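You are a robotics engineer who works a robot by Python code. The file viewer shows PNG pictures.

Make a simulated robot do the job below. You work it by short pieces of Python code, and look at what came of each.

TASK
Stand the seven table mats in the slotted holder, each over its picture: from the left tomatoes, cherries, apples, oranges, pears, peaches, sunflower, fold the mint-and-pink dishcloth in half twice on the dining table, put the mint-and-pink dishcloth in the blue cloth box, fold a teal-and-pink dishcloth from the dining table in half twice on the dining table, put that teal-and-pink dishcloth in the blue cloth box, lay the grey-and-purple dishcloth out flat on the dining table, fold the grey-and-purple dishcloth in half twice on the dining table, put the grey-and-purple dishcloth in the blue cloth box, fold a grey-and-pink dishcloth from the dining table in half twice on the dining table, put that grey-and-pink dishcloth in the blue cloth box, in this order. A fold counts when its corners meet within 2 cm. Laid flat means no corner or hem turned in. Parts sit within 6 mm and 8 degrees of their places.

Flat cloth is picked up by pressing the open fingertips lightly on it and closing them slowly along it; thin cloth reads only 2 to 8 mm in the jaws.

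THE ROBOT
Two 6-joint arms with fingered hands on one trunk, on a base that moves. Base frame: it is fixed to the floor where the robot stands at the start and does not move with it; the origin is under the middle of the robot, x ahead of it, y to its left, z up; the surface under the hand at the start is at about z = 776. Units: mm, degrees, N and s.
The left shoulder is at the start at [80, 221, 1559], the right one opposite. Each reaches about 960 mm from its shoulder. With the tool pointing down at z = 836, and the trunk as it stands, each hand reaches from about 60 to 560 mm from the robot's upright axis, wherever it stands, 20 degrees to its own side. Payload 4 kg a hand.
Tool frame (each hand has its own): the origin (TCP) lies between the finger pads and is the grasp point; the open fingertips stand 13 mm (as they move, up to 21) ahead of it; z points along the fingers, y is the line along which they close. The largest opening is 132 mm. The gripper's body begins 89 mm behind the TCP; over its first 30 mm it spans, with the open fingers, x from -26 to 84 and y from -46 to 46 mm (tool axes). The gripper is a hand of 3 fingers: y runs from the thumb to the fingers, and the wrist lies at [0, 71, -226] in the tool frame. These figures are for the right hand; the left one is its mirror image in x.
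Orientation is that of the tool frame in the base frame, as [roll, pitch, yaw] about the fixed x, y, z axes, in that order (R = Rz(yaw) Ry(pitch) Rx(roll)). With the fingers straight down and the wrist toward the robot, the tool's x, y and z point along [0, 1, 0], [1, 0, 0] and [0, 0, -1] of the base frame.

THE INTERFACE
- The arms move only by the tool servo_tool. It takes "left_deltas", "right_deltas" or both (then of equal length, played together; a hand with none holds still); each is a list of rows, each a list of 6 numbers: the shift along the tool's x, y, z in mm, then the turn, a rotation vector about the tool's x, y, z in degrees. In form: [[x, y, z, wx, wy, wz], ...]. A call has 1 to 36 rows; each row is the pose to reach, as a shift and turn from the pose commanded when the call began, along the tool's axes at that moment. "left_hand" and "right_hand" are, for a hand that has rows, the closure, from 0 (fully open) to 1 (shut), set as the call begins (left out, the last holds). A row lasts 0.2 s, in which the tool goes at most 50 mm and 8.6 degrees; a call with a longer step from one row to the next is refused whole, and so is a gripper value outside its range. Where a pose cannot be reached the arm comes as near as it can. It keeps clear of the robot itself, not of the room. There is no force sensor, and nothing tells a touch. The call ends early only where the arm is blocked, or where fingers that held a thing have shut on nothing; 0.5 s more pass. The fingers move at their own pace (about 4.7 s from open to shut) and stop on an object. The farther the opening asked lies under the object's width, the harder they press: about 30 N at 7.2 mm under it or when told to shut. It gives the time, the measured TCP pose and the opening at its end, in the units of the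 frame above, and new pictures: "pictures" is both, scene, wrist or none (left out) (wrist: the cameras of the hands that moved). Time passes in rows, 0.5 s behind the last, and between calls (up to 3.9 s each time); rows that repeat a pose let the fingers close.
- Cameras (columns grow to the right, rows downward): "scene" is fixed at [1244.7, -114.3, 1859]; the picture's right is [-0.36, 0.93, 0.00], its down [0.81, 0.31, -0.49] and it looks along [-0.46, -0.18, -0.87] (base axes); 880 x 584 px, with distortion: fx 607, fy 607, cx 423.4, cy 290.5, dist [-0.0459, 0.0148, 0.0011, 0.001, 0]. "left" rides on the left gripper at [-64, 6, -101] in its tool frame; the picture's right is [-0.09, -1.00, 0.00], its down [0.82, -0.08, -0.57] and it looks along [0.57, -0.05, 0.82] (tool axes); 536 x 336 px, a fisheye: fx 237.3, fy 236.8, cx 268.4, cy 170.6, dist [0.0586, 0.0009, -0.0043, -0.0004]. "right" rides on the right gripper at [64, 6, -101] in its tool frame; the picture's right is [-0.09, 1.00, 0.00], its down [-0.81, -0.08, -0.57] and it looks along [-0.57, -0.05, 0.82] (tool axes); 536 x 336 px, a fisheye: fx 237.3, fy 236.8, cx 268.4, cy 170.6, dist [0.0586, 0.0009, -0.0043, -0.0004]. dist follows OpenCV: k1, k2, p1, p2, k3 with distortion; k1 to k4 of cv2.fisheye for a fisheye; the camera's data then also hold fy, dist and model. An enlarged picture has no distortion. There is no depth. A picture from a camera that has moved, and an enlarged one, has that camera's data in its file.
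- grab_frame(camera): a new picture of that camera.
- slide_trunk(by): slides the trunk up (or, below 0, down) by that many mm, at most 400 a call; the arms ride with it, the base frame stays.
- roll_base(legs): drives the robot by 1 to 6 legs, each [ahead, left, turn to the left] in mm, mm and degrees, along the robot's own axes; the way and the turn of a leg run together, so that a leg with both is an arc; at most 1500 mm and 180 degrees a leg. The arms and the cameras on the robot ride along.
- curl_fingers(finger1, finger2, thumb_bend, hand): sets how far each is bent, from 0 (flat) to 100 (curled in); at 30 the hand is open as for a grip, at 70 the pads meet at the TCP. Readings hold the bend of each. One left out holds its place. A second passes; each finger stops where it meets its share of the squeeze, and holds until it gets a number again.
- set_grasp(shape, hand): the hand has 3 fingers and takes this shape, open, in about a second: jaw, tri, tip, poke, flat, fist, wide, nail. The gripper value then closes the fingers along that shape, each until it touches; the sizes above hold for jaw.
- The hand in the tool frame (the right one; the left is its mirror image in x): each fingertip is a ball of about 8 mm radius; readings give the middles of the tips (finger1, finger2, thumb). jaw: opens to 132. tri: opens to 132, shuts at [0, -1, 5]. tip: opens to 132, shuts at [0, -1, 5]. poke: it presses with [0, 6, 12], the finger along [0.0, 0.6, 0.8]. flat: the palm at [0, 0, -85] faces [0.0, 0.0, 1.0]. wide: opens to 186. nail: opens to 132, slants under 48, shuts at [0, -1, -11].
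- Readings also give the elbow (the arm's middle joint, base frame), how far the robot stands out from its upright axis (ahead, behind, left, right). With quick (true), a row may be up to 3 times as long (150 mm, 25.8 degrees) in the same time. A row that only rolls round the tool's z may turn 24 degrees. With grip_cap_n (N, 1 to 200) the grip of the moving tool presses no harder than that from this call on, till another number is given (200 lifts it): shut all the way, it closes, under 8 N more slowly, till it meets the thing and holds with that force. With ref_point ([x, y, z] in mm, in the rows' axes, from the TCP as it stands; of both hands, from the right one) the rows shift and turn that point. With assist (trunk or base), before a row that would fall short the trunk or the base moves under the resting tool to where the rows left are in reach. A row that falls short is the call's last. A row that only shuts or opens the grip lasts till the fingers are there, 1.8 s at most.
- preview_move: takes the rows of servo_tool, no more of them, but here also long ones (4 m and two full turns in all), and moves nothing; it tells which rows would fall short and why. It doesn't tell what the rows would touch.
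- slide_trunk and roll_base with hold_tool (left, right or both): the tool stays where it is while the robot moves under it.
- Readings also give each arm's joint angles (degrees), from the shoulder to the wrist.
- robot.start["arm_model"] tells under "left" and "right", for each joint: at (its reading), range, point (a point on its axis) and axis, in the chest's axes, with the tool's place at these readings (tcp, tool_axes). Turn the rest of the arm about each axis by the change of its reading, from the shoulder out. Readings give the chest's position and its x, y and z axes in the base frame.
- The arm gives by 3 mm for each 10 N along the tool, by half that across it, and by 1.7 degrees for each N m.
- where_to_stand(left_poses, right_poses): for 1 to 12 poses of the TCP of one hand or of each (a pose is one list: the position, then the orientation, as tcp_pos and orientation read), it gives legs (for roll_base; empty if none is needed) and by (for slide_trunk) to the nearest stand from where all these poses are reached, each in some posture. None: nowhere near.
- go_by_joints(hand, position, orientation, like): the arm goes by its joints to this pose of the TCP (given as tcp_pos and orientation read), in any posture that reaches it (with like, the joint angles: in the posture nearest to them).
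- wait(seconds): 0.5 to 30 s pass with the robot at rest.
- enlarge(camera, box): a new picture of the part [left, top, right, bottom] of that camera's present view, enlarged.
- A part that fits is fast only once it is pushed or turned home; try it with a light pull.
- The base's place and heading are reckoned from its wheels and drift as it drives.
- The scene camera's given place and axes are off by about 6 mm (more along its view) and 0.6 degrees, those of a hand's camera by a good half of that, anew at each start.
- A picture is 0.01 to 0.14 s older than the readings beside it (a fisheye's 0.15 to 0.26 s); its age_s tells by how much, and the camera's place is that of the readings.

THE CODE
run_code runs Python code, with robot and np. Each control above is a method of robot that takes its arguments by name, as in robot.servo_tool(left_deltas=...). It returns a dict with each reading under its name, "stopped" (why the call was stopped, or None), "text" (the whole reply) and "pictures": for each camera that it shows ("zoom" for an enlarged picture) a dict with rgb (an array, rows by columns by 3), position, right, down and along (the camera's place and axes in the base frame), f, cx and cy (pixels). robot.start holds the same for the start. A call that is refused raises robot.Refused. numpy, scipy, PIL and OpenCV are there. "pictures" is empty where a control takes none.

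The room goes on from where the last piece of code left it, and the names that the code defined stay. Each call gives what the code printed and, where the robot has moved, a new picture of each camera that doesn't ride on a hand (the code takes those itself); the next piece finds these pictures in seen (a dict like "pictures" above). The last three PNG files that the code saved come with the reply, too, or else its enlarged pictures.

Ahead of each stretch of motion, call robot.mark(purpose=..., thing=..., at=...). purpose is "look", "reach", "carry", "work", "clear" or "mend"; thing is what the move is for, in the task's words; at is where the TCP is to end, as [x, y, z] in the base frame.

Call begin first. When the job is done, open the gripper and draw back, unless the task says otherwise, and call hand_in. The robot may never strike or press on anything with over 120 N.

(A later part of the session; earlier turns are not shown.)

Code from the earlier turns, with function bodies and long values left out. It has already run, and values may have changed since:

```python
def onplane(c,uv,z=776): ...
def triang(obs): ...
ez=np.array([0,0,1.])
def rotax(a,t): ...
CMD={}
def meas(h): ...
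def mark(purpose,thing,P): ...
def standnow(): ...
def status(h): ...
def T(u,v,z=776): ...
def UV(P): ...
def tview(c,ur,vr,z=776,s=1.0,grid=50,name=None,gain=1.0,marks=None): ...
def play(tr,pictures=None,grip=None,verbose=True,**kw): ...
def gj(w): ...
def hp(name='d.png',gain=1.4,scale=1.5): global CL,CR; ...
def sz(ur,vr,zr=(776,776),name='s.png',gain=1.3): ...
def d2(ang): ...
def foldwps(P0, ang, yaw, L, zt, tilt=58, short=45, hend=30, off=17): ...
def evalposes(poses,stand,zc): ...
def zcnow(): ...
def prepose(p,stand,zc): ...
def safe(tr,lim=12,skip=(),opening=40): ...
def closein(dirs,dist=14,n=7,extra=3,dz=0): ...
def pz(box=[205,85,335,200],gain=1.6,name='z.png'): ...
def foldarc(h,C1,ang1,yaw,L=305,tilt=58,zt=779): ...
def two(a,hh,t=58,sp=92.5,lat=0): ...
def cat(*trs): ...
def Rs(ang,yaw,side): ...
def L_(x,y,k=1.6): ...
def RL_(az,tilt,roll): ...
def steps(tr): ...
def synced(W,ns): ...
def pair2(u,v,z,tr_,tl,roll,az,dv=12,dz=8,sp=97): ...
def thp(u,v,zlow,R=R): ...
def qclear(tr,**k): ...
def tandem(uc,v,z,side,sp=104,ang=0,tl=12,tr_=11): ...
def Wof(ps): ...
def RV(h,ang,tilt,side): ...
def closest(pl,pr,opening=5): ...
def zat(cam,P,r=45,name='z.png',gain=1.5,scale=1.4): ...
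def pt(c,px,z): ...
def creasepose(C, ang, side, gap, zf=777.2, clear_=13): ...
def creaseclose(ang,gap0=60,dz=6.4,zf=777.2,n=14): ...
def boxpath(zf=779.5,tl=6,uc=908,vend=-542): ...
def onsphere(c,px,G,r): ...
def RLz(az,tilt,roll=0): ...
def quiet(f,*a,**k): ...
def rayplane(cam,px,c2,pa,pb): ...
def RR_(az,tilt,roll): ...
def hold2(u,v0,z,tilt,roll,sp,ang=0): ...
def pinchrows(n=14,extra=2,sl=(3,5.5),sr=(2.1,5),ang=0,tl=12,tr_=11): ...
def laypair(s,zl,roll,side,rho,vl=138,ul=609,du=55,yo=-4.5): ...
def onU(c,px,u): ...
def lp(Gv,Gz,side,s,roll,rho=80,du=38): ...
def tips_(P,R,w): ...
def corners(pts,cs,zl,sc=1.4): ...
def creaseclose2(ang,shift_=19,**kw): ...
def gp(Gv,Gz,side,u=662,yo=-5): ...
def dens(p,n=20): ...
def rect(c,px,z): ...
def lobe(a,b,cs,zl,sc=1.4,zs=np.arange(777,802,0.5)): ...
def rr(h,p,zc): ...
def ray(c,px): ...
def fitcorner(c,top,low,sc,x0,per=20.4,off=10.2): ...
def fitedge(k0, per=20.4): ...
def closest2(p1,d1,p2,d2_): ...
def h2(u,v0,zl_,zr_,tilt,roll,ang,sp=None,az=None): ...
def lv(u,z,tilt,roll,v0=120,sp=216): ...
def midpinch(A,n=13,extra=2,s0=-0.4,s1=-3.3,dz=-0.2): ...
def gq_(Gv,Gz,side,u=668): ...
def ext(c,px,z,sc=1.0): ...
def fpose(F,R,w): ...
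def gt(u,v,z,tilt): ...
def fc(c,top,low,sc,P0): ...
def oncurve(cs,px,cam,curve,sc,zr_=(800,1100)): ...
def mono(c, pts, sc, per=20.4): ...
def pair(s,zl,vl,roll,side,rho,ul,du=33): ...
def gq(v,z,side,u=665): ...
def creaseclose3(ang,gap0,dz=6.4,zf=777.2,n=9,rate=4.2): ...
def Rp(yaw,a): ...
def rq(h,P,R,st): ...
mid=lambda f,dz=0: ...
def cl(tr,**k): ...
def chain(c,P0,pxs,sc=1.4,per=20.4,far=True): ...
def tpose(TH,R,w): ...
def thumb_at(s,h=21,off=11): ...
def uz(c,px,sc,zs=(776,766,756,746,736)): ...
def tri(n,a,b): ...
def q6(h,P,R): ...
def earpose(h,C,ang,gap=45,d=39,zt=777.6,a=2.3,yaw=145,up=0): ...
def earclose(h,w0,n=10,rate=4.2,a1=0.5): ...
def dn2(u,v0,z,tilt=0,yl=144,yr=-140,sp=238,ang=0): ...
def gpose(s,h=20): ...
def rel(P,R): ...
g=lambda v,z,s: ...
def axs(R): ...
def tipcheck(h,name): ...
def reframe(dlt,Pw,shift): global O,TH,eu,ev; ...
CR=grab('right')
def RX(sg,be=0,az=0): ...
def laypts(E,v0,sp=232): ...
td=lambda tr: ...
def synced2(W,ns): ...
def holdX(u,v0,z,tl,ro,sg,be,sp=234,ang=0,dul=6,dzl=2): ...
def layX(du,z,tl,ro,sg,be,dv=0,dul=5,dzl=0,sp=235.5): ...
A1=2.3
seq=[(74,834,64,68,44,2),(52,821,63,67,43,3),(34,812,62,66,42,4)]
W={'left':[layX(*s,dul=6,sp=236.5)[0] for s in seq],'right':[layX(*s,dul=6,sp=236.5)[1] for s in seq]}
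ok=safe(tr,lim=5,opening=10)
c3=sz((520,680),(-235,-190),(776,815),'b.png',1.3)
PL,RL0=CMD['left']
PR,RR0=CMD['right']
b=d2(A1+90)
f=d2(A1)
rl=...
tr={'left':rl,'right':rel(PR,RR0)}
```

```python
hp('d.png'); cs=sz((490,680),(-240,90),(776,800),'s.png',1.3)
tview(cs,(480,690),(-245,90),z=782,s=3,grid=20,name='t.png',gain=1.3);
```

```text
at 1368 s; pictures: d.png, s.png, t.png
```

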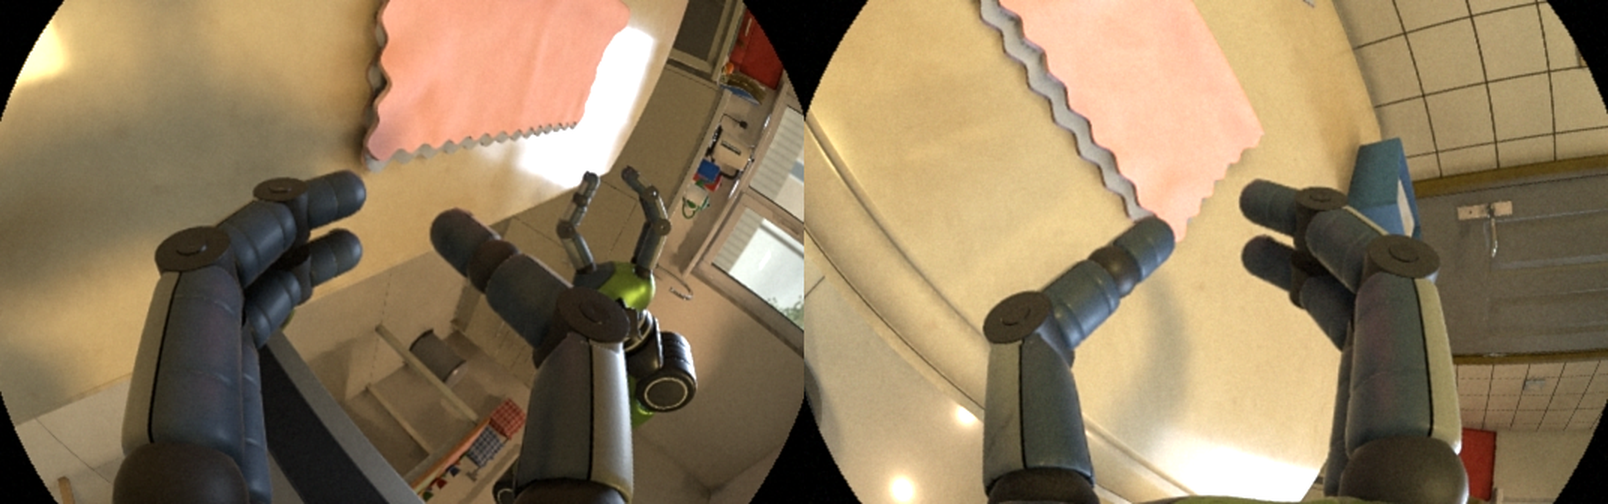

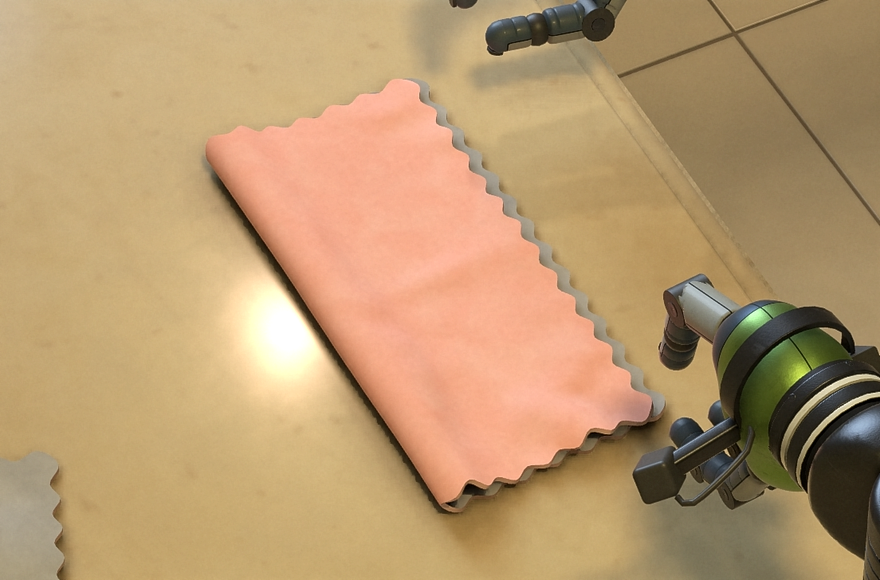

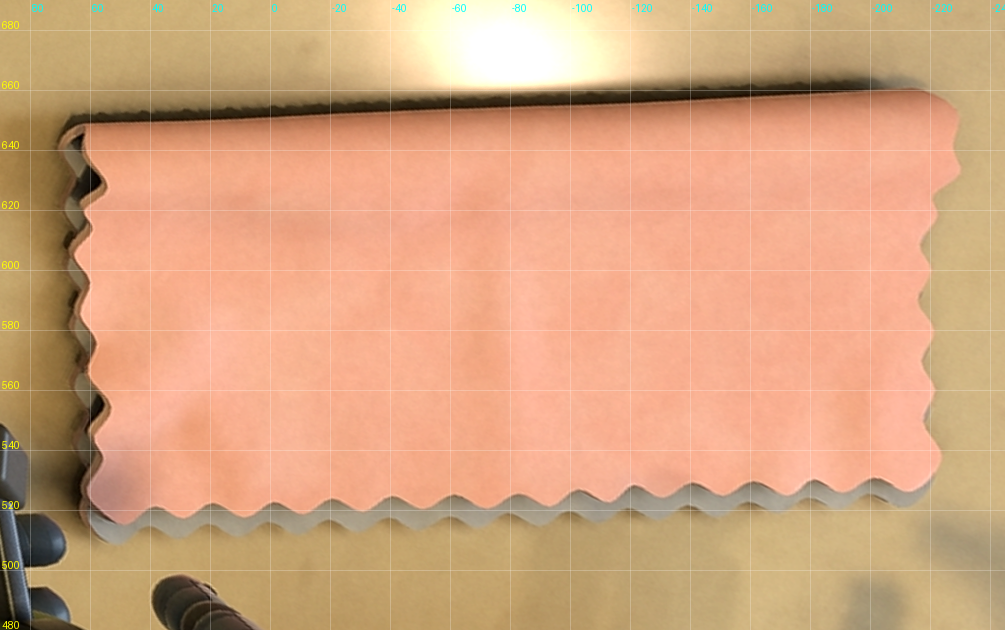

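```python
A2=2.3; CS=np.array([585,-77.5])
def M(p):
    Rz=rotax([0,0,1],np.radians(A2)); return (T(CS[0],CS[1],0)+Rz@(p[0]-T(561,140.6,0)),Rz@p[1])
sh=-119
PR_=[pair(25,878,163,18,3,82,644+sh),pair(55,885,182,45,8,77,652+sh),pair(78,868,176,60,10,74,648+sh),pair(88,838,152,65,10,72,637+sh),pair(96,813,130,66,10,71,628+sh)]
for p in PR_: print([UV(x[0]).round(0).tolist() for x in p])
Ls=[(T(466,148,860),RL_(0,62,0)),(T(515,152,858),RL_(0,62,0))]+[p[0] for p in PR_]+[(T(433,165,836),PR_[-1][0][1])]
Rr=[(T(561,140.6,792.9),Rs(0,-90,-0.8)),(T(561,140.6,944),Rs(0,-90,0))]+[p[1] for p in PR_]+[gp(50,802,24,u=665+sh,yo=-3.7)]
for S_ in [standnow(),(0,-100,0),(3,-198,9.6),(-10,-60,-4)]:
    print(S_); print(' L',[(rq('left',UV(M(p)[0]),M(p)[1],S_) or [None]*6)[2:] for p in Ls]); print(' R',[(rq('right',UV(M(p)[0]),M(p)[1],S_) or [None]*6)[2:] for p in Rr])
```

```text
[[525.0, 163.0, 878.0], [562.0, 124.0, 955.0]]
[[533.0, 182.0, 885.0], [570.0, 115.0, 932.0]]
[[529.0, 176.0, 868.0], [566.0, 99.0, 886.0]]
[[518.0, 152.0, 838.0], [555.0, 76.0, 843.0]]
[[509.0, 130.0, 813.0], [546.0, 55.0, 808.0]]
[-19.49  28.49 -12.82]
 L [[103, -25, -25, 136], [99, -8, -22, 118], [104, 4, -40, 92], [107, 3, -63, 71], [104, -3, -70, 63], [97, -7, -69, 65], [91, -9, -66, 68], [106, -12, -71, 74]]
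 R [[49, 40, -84, 89], [74, 41, -103, 105], [74, 45, -105, 105], [68, 50, -102, 100], [62, 51, -98, 93], [58, 50, -96, 86], [52, 50, -94, 81], [35, 61, -96, 70]]
(0, -100, 0)
 L [[109, 24, -23, 84], [104, 34, -26, 72], [109, 26, -45, 65], [111, 15, -65, 51], [109, 6, -71, 45], [104, 1, -68, 48], [99, -1, -65, 51], [114, -3, -67, 55]]
 R [[65, 38, -80, 103], [86, 39, -99, 118], [88, 43, -100, 117], [84, 48, -97, 113], [80, 50, -93, 106], [78, 50, -92, 100], [75, 50, -90, 95], [68, 64, -92, 86]]
(3, -198, 9.6)
 L [[109, 54, -37, 49], [103, 55, -40, 48], [107, 41, -54, 47], [109, 25, -71, 35], [108, 15, -74, 29], [104, 10, -70, 31], [100, 7, -66, 34], [115, 8, -68, 32]]
 R [[66, 36, -75, 111], [86, 36, -94, 125], [90, 39, -95, 124], [87, 45, -91, 120], [84, 47, -87, 113], [82, 48, -85, 108], [80, 49, -83, 103], [76, 64, -84, 93]]
(-10, -60, -4)
 L [[108, 7, -21, 102], [103, 22, -24, 85], [108, 19, -42, 74], [110, 11, -64, 57], [107, 3, -70, 51], [102, -1, -68, 53], [96, -4, -65, 57], [112, -6, -68, 62]]
 R [[60, 39, -82, 99], [82, 40, -100, 114], [84, 44, -102, 113], [80, 49, -99, 108], [75, 50, -95, 102], [72, 50, -93, 96], [68, 50, -92, 91], [60, 64, -94, 82]]
at 1368 s; pictures: none, as the robot has not moved
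```

```python
RH=M((T(561,140.6,840),Rs(0,-90,-0.8))); LW=M((T(458,150,862),RL_(0,62,0)))
W={'right':[(T(520,-160,872),RR_(2,40,35)),(T(565,-100,868),RR_(2,12,8)),RH],
   'left':[(T(490,60,868),RX(28,-22,2)),(T(465,10,872),RL_(0,50,-10)),(T(470,-50,866),RL_(2,60,0))]}
tr=synced2(W,[6,5,3]); ok=safe(tr,lim=10,opening=56); print(steps(tr),ok,{k:round(v) for k,v in cl(tr,opening=56).items() if v<60})
if ok and steps(tr)[1]<8.4:
    mark('reach','grey-and-pink dishcloth',T(585,-77.5,793))
    play(tr,grip={'right':gj(56),'left':gj(60)})
    hp('d.png'); tview(CR,(480,690),(-245,90),z=782,s=3,grid=20,name='t.png',gain=1.3);
```

```text
clear: {'col left': 29, 'mats left': 24, 'table left': 52, 'table right': 46, 'arms': 55}
(np.float64(23.828318548094106), np.float64(8.43490968602884)) True {'col left': 29, 'mats left': 25, 'table left': 53, 'table right': 46, 'arms': 55}
at 1368 s; pictures: none, as the robot has not moved
```

```python
tr=synced2(W,[7,6,3]); ok=safe(tr,lim=10,opening=56); print(steps(tr),ok)
if ok and steps(tr)[1]<8.4:
    mark('reach','grey-and-pink dishcloth',T(585,-77.5,793))
    play(tr,grip={'right':gj(56),'left':gj(60)})
    hp('d.png'); tview(CR,(480,690),(-245,90),z=782,s=3,grid=20,name='t.png',gain=1.3); tipcheck('right','a.png')
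```

```text
clear: {'col left': 28, 'mats left': 23, 'table left': 51, 'table right': 44, 'arms': 55}
(np.float64(24.102523160087262), np.float64(7.109825186286317)) True
right at [584.79 -77.8  839.9 ] err [-0.21 -0.3  -0.1 ] ang [ 0.1  -0.1   0.02] w 55.9 t 1371.6
left at [469.62 -50.7  865.9 ] err [-0.38 -0.7  -0.1 ] ang [ 0.02 -0.1   0.01] w 59.3 t 1371.6
at 1372 s; pictures: scene, d.png, t.png, a.png
```

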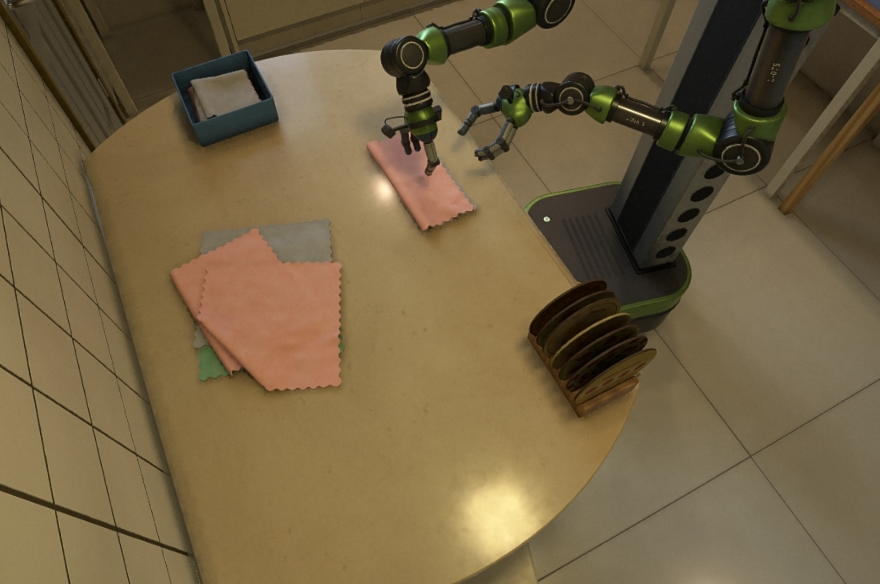

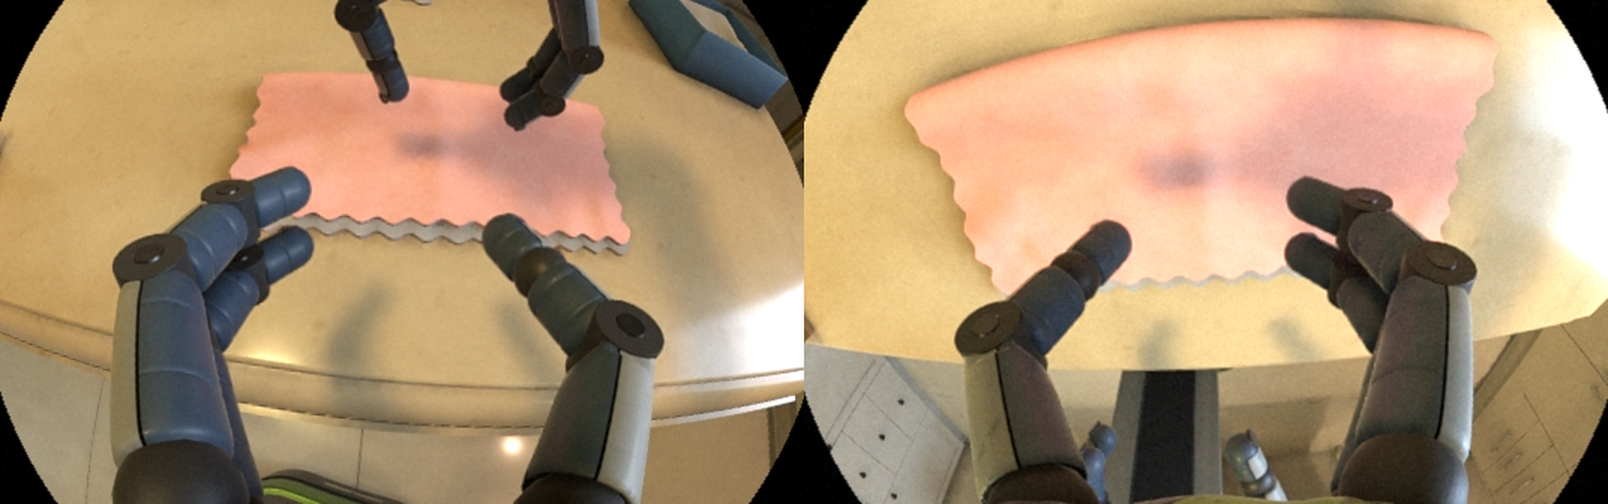

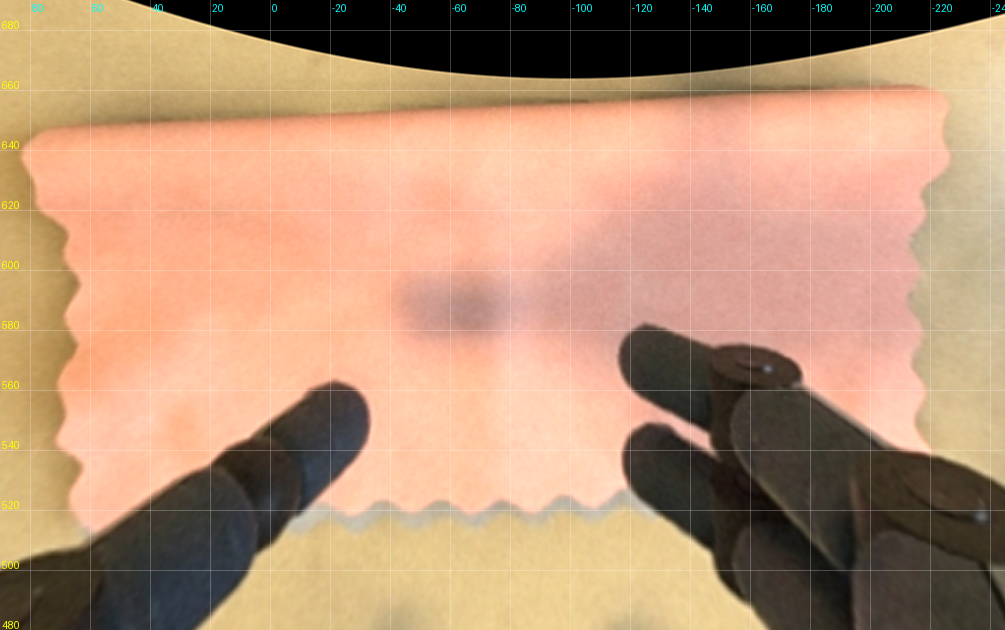

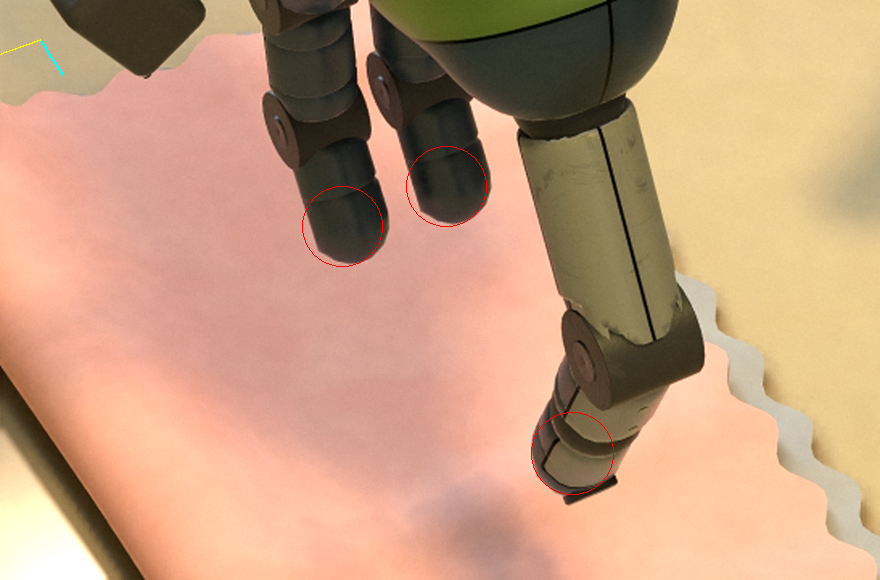

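```python
Pm=T(586,-77.3,792.9); Rm=Rs(A2,-90,-0.8)
play({'right':[(Pm+ez*z,Rm) for z in (28,12,4,0)]}); status('right')
```

```text
right at [585.77 -78.25 794.  ] err [-0.23 -0.95  1.1 ] ang [ 0.1  -0.1  -0.08] w 55.9 t 1372.7
right tips [[11.6, 36.8, 5.0], [-11.9, 36.5, 5.3], [-0.1, -36.6, 4.2]] low z [781.43 781.17 780.35] bend [53.0, 53.0, 53.0]
at 1373 s; pictures: scene
```

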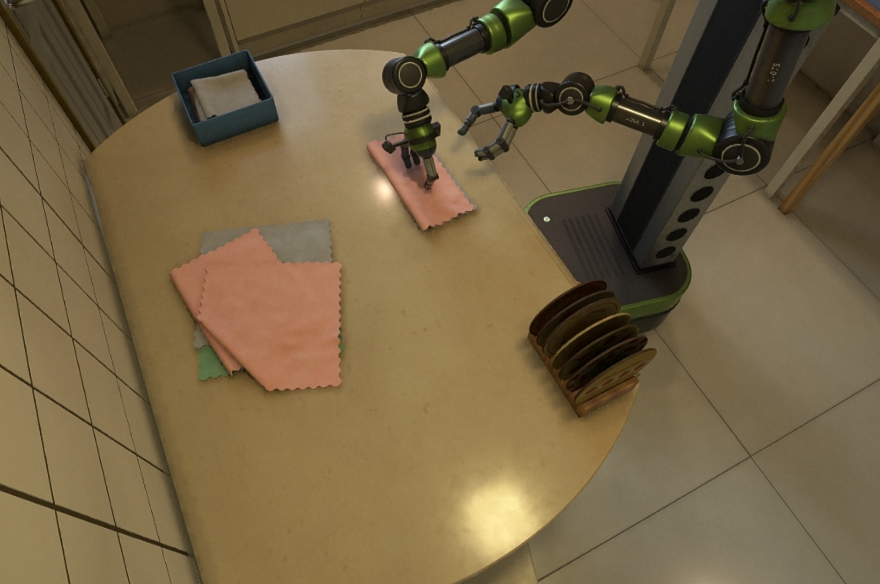

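```python
mark('work','grey-and-pink dishcloth',Pm)
play(midpinch(A2),grip={'right':1},grip_cap_n=7); status('right')
hp('d.png'); cs=sz((490,680),(-240,90),(776,830),'s.png',1.3)
tview(cs,(480,690),(-245,90),z=782,s=3,grid=20,name='t.png',gain=1.3);
```

```text
right at [586.26 -78.62 794.7 ] err [ 0.26 -1.32  2.  ] ang [ 0.1   0.1  -0.07] w 0.0 t 1375.7
right tips [[11.7, 6.5, 5.9], [-12.3, 6.0, 7.0], [0.3, -12.8, 3.3]] low z [781.19 780.02 781.69] bend [70.0, 70.0, 68.0]
at 1376 s; pictures: scene, d.png, s.png, t.png
```

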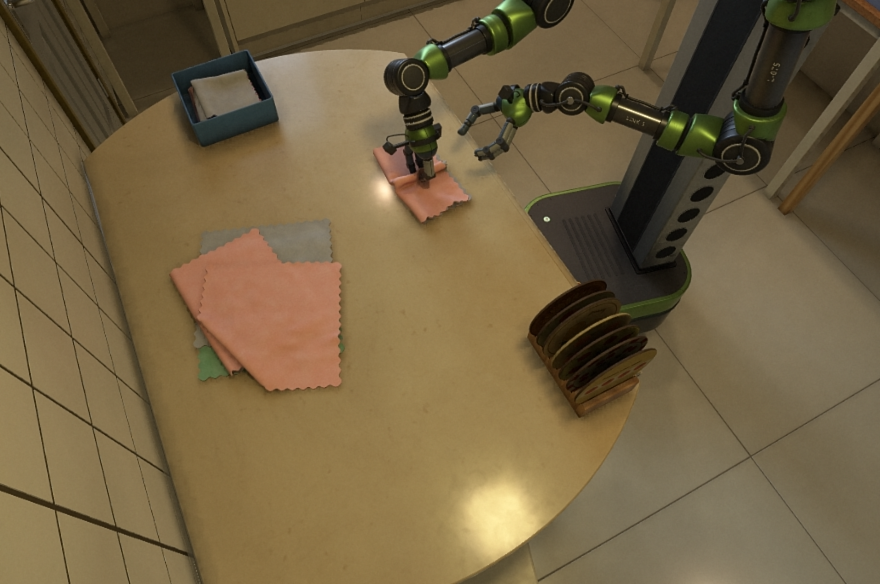

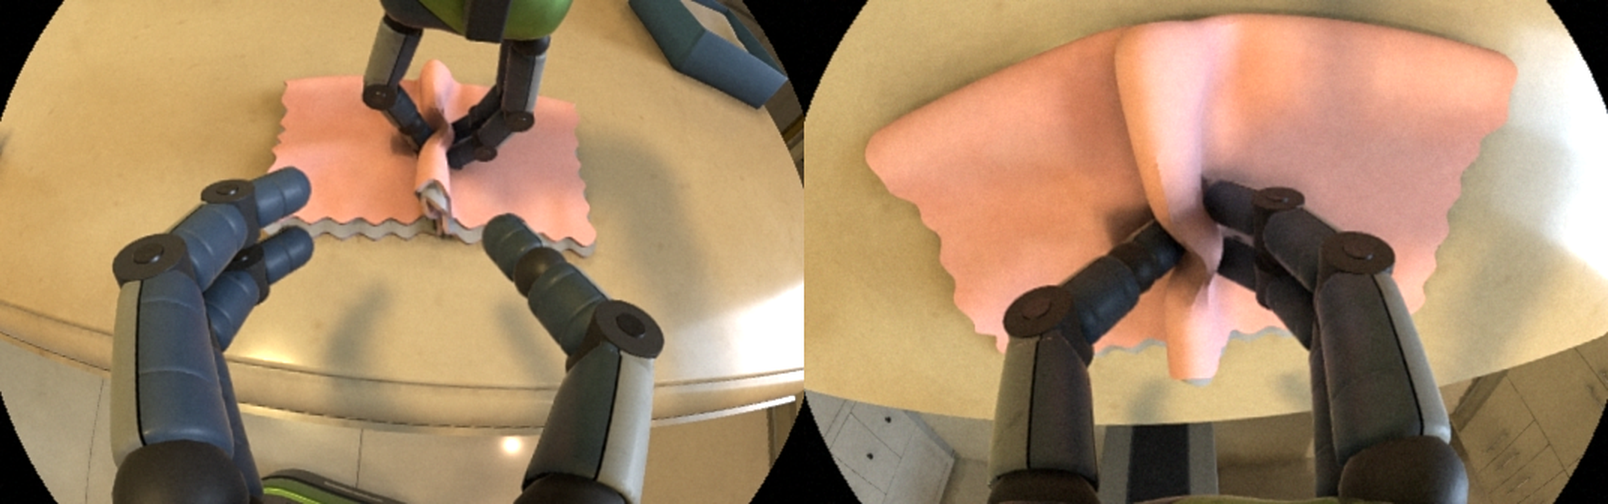

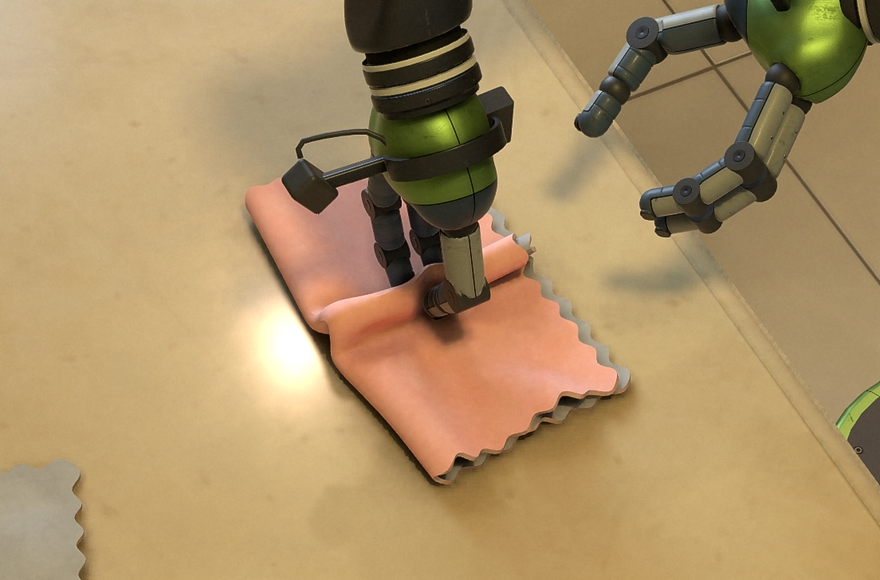

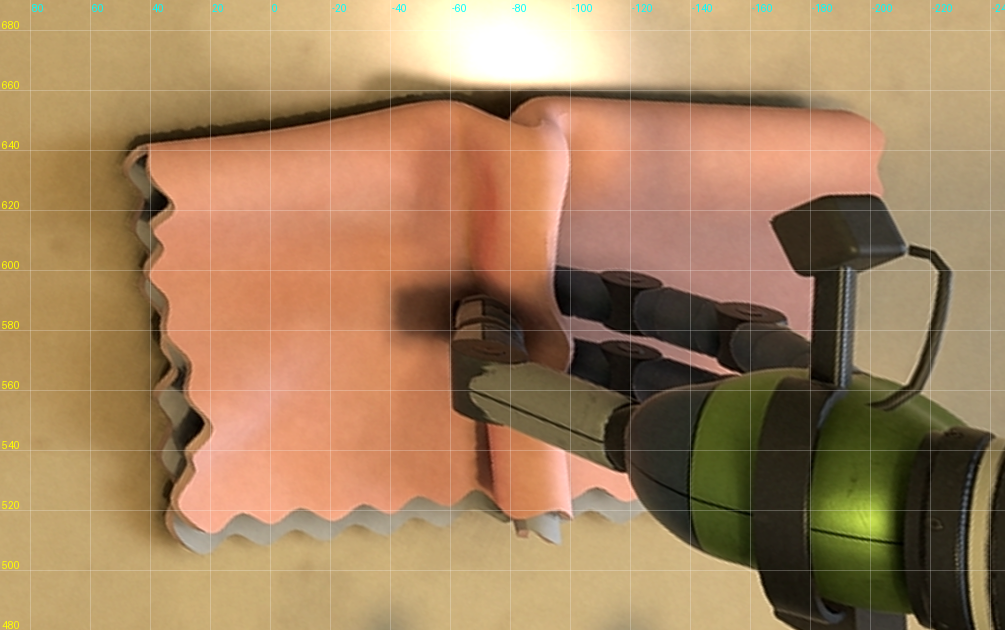

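```python
P0,R0=CMD['right']; Rtop=M((T(562,140.6,944),Rs(0,-90,0))); LW=M((T(466,148,860),RL_(0,62,0)))
W={'right':[(P0+ez*14,R0),(P0+ez*75,Rs(A2,-90,-1.5)),Rtop],'left':[CMD['left'],(0.5*(CMD['left'][0]+LW[0]),LW[1]),LW]}
tr=synced2(W,[2,3,4]); ok=safe(tr,lim=10,opening=60); print(steps(tr),ok)
mark('work','grey-and-pink dishcloth',Rtop[0])
play(tr,grip={'right':1},grip_cap_n=12); status('right')
```

```text
clear: {'table right': 45}
(np.float64(22.748000038421992), np.float64(0.7966922293567209)) True
right at [585.76 -78.54 943.6 ] err [-0.24 -1.08 -0.4 ] ang [-0.3   0.   -0.08] w 0.0 t 1378.1
left at [489.66 -74.97 860.1 ] err [-0.12 -1.05  0.1 ] ang [-0.16 -0.1  -0.08] w 59.3 t 1378.1
right tips [[11.7, 6.1, 6.3], [-12.3, 5.4, 6.0], [0.3, -12.8, 3.3]] low z [929.33 929.63 931.23] bend [71.0, 71.0, 68.0]
at 1378 s; pictures: scene
```

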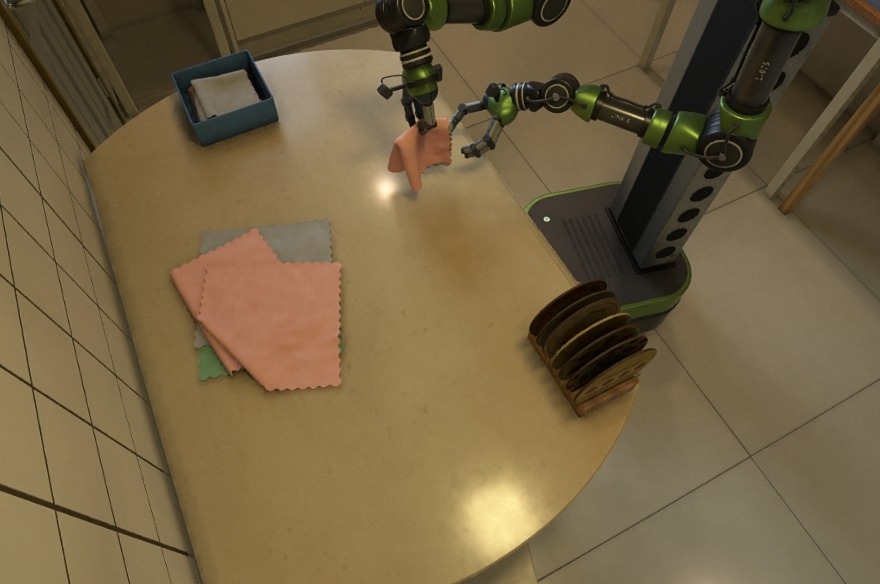

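```python
hp('d.png'); cs=sz((490,680),(-150,0),(776,950),'s.png',1.3)
zl=zat('left',T(535,-75,850),75,'a.png',1.3)
```

```text
at 1379 s; pictures: d.png, s.png, a.png
```

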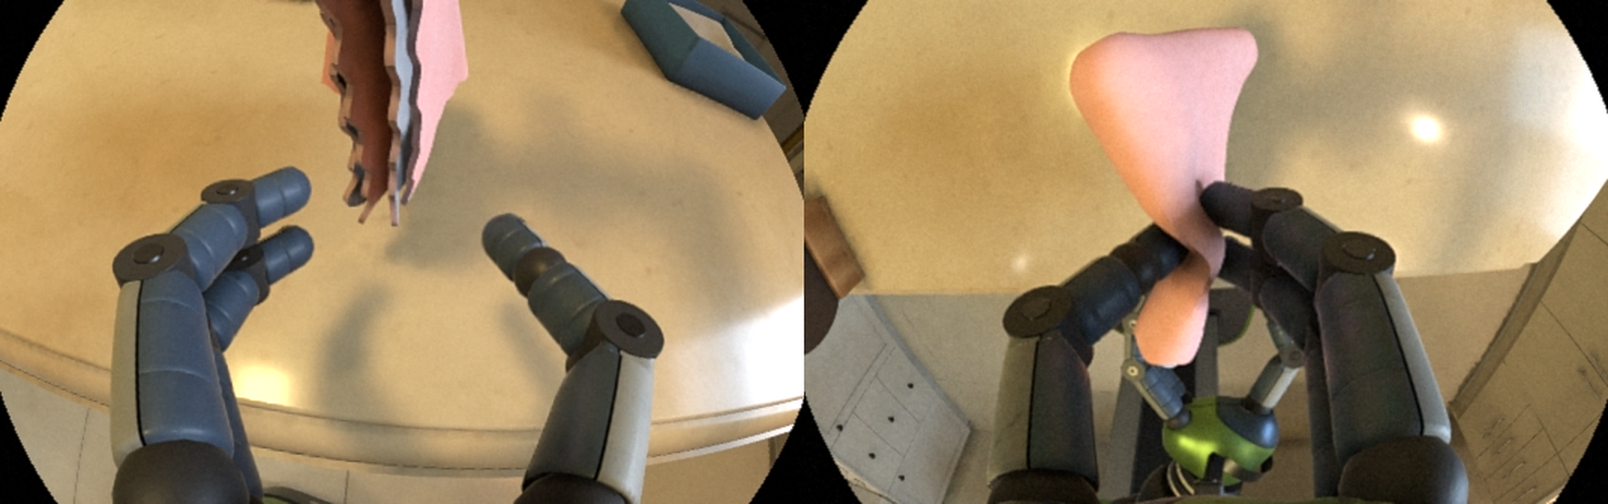

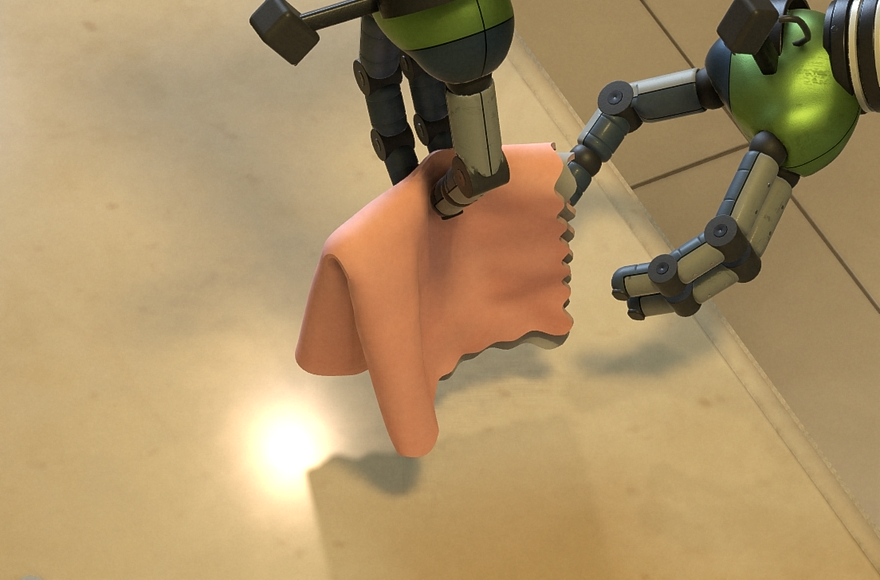

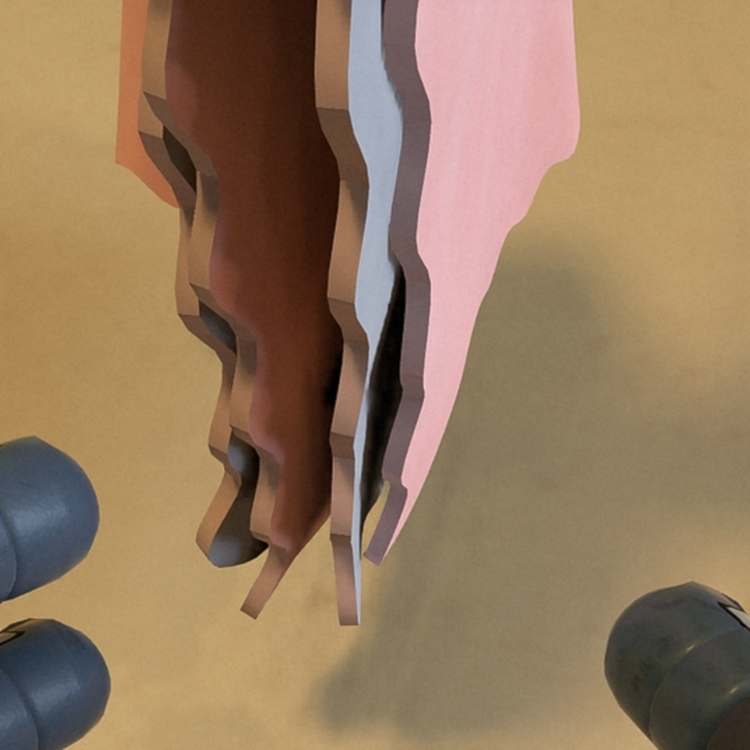

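```python
for a,b in [((245,612),(566,342)),((207,548),(569,331))]:
    P,res=triang([(zl,np.array(a)/1.4),(cs,np.array(b,float))]); print(UV(P),res)
for p in [(348,625),(372,560),(340,440),(340,305),(190,320),(160,120),(410,270)]: print(p,onU(zl,np.array(p)/1.4,524).round(0))
LC=M((T(515,152,858),RL_(0,62,0))); print(UV(LC[0]),tips_(*LC,60))
```

```text
[520.13 -56.43 815.74] [np.float64(0.8690954012941972), np.float64(0.8690954012942462)]
[521.8  -50.88 830.43] [np.float64(0.6987524441209482), np.float64(0.6987524441210505)]
(348, 625) [524. -74. 810.]
(372, 560) [524. -77. 830.]
(340, 440) [524. -70. 856.]
(340, 305) [524. -69. 879.]
(190, 320) [524. -52. 874.]
(160, 120) [524. -50. 898.]
(410, 270) [524. -76. 884.]
[538.58 -67.96 858.  ] [array([535.8, -30. , 845.1]), array([547.1, -29.6, 866.2]), array([ 543.7, -106.8,  856.1])]
at 1379 s; pictures: none, as the robot has not moved
```

```python
LC=(T(541.5,-65.5,858),LC[1])
tr=synced2({'left':[LC]},[4]); print(safe(tr,lim=5,opening=60))
mark('reach','grey-and-pink dishcloth',LC[0])
play(tr); hp('d.png')
```

```text
clear: {}
True
left at [542.11 -66.27 857.9 ] err [ 0.61 -0.77 -0.1 ] ang [-0.07 -0.1  -0.04] w 59.3 t 1380.4
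at 1380 s; pictures: scene, d.png
```

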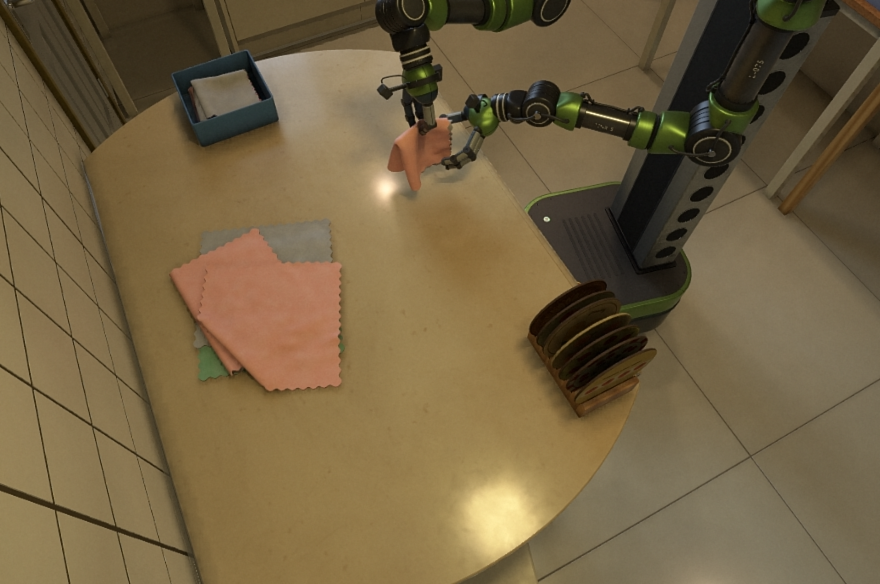

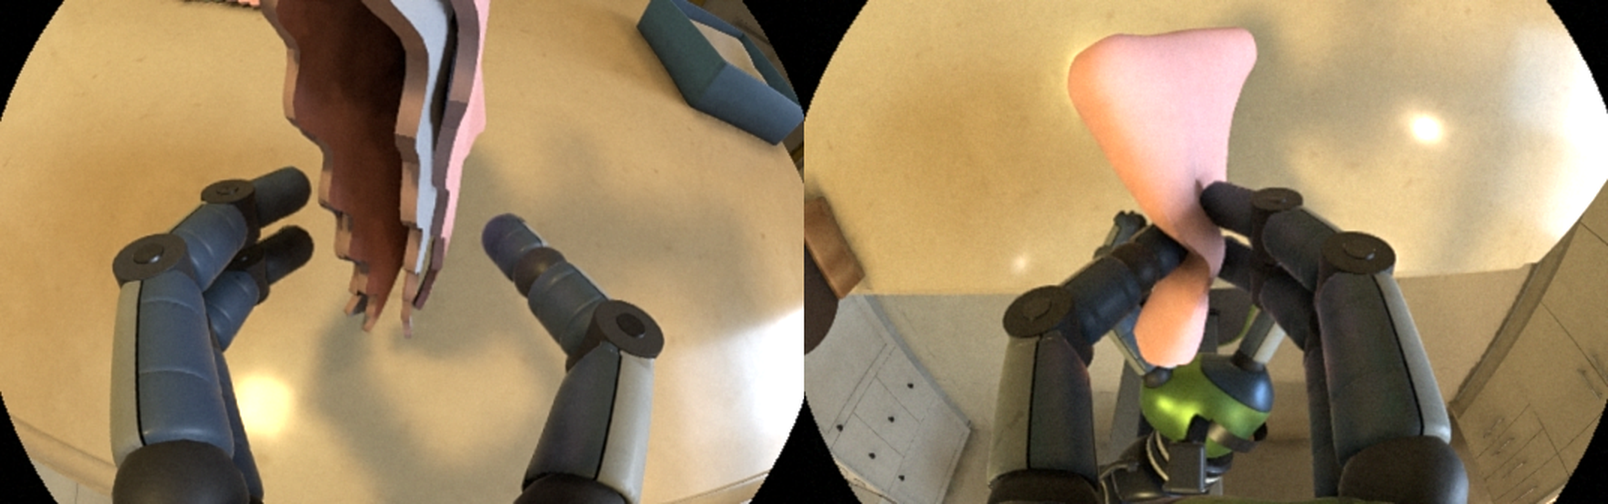

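```python
play({'left':[CMD['left']]*12},grip={'left':1},grip_cap_n=12); status('left')
hp('d.png'); zl=zat('left',meas('left')[0],70,'a.png',1.4); cs=sz((490,680),(-150,0),(776,950),'s.png',1.3)
```

```text
left at [542.04 -66.33 858.1 ] err [ 0.54 -0.83  0.1 ] ang [-0.16 -0.1  -0.08] w 0.0 t 1385.4
left tips [[-12.1, 8.1, 5.7], [11.8, 6.5, 5.7], [-0.2, -10.8, 5.9]] low z [858.13 837.   846.52] bend [69.0, 70.0, 70.0]
at 1385 s; pictures: scene, d.png, a.png, s.png
```

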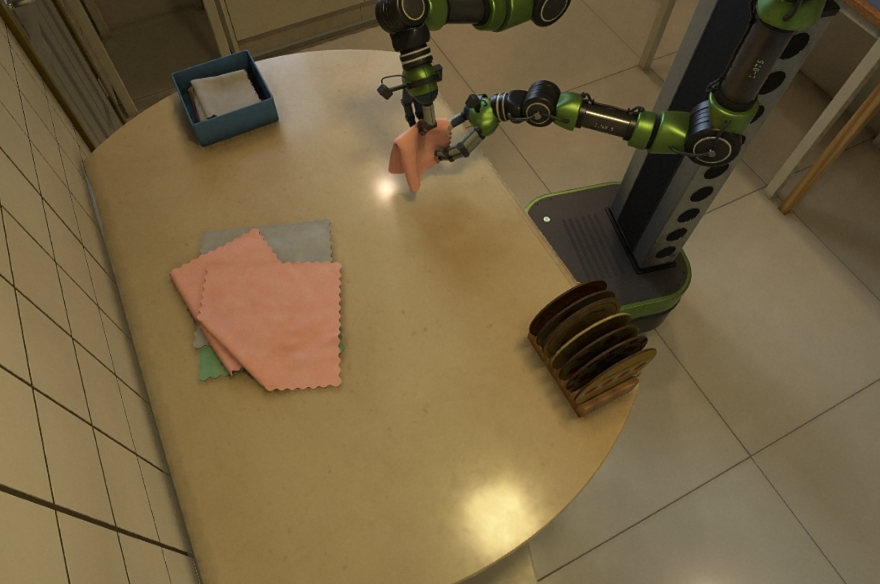

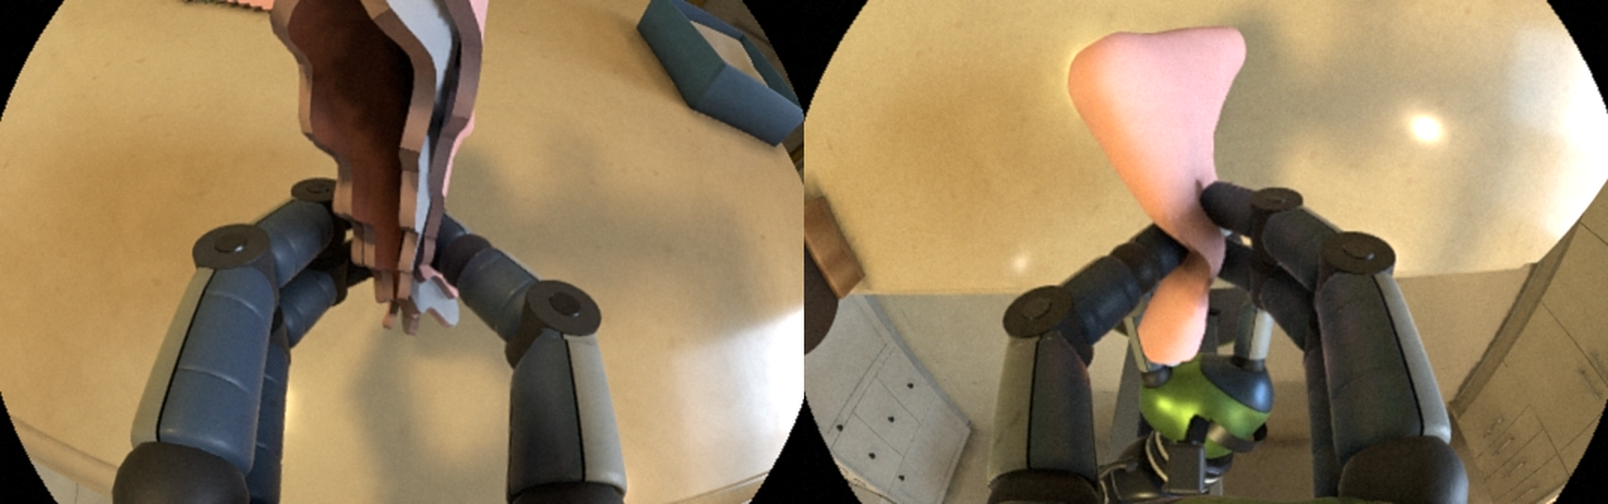

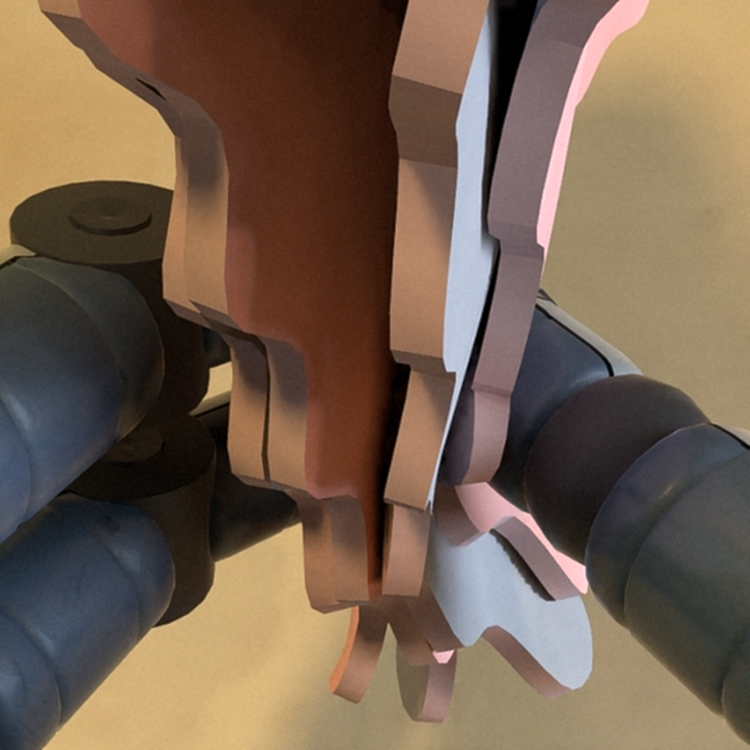

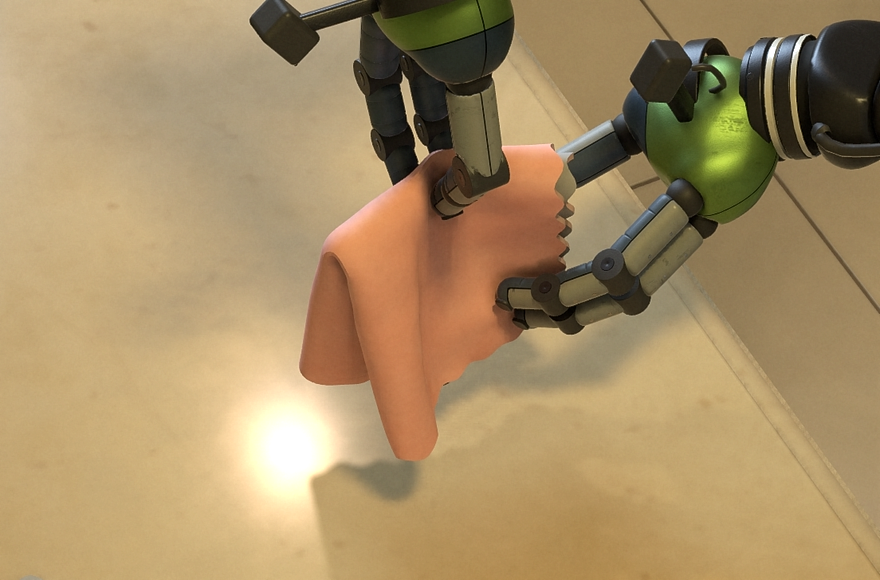

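```python
PL_=[(M(p[0])[0]+d2(A2)*3,M(p[0])[1]) for p in PR_]; PRr=[M(p[1]) for p in PR_]
W={'left':PL_[:3],'right':PRr[:3]}
tr=synced(W,[3,4,3]); ok=safe(tr,lim=5,opening=10); print(steps(tr),td(tr),ok,np.linalg.norm(CMD['left'][0]+5*CMD['left'][1][:,2]-CMD['right'][0]-5*CMD['right'][1][:,2]))
if ok:
    mark('work','grey-and-pink dishcloth',PRr[-1][0]); play(tr); status('left'); status('right')
    hp('d.png'); cs=sz((490,690),(-170,50),(776,900),'s.png',1.3)
```

```text
clear: {'arms': 44}
(np.float64(18.982597526483744), np.float64(7.277072468672506)) [92, 91, 89, 89, 88, 87, 86, 84, 83, 83, 83] True 93.2798936922704
left at [554.83 -44.2  867.8 ] err [ 0.23 -0.91 -0.2 ] ang [ 0.11  0.24 -0.15] w 0.0 t 1388.1
right at [ 591.53 -119.87  885.8 ] err [-0.13 -1.11  0.13] ang [-0.1   0.08 -0.1 ] w 0.0 t 1388.1
left tips [[-12.1, 8.1, 5.7], [11.8, 6.5, 5.7], [-0.2, -10.8, 5.9]] low z [868.62 856.85 847.86] bend [70.0, 70.0, 70.0]
right tips [[11.7, 6.1, 6.3], [-12.3, 5.4, 6.0], [0.3, -12.8, 3.3]] low z [870.57 870.94 875.75] bend [71.0, 71.0, 68.0]
at 1388 s; pictures: scene, d.png, s.png
```

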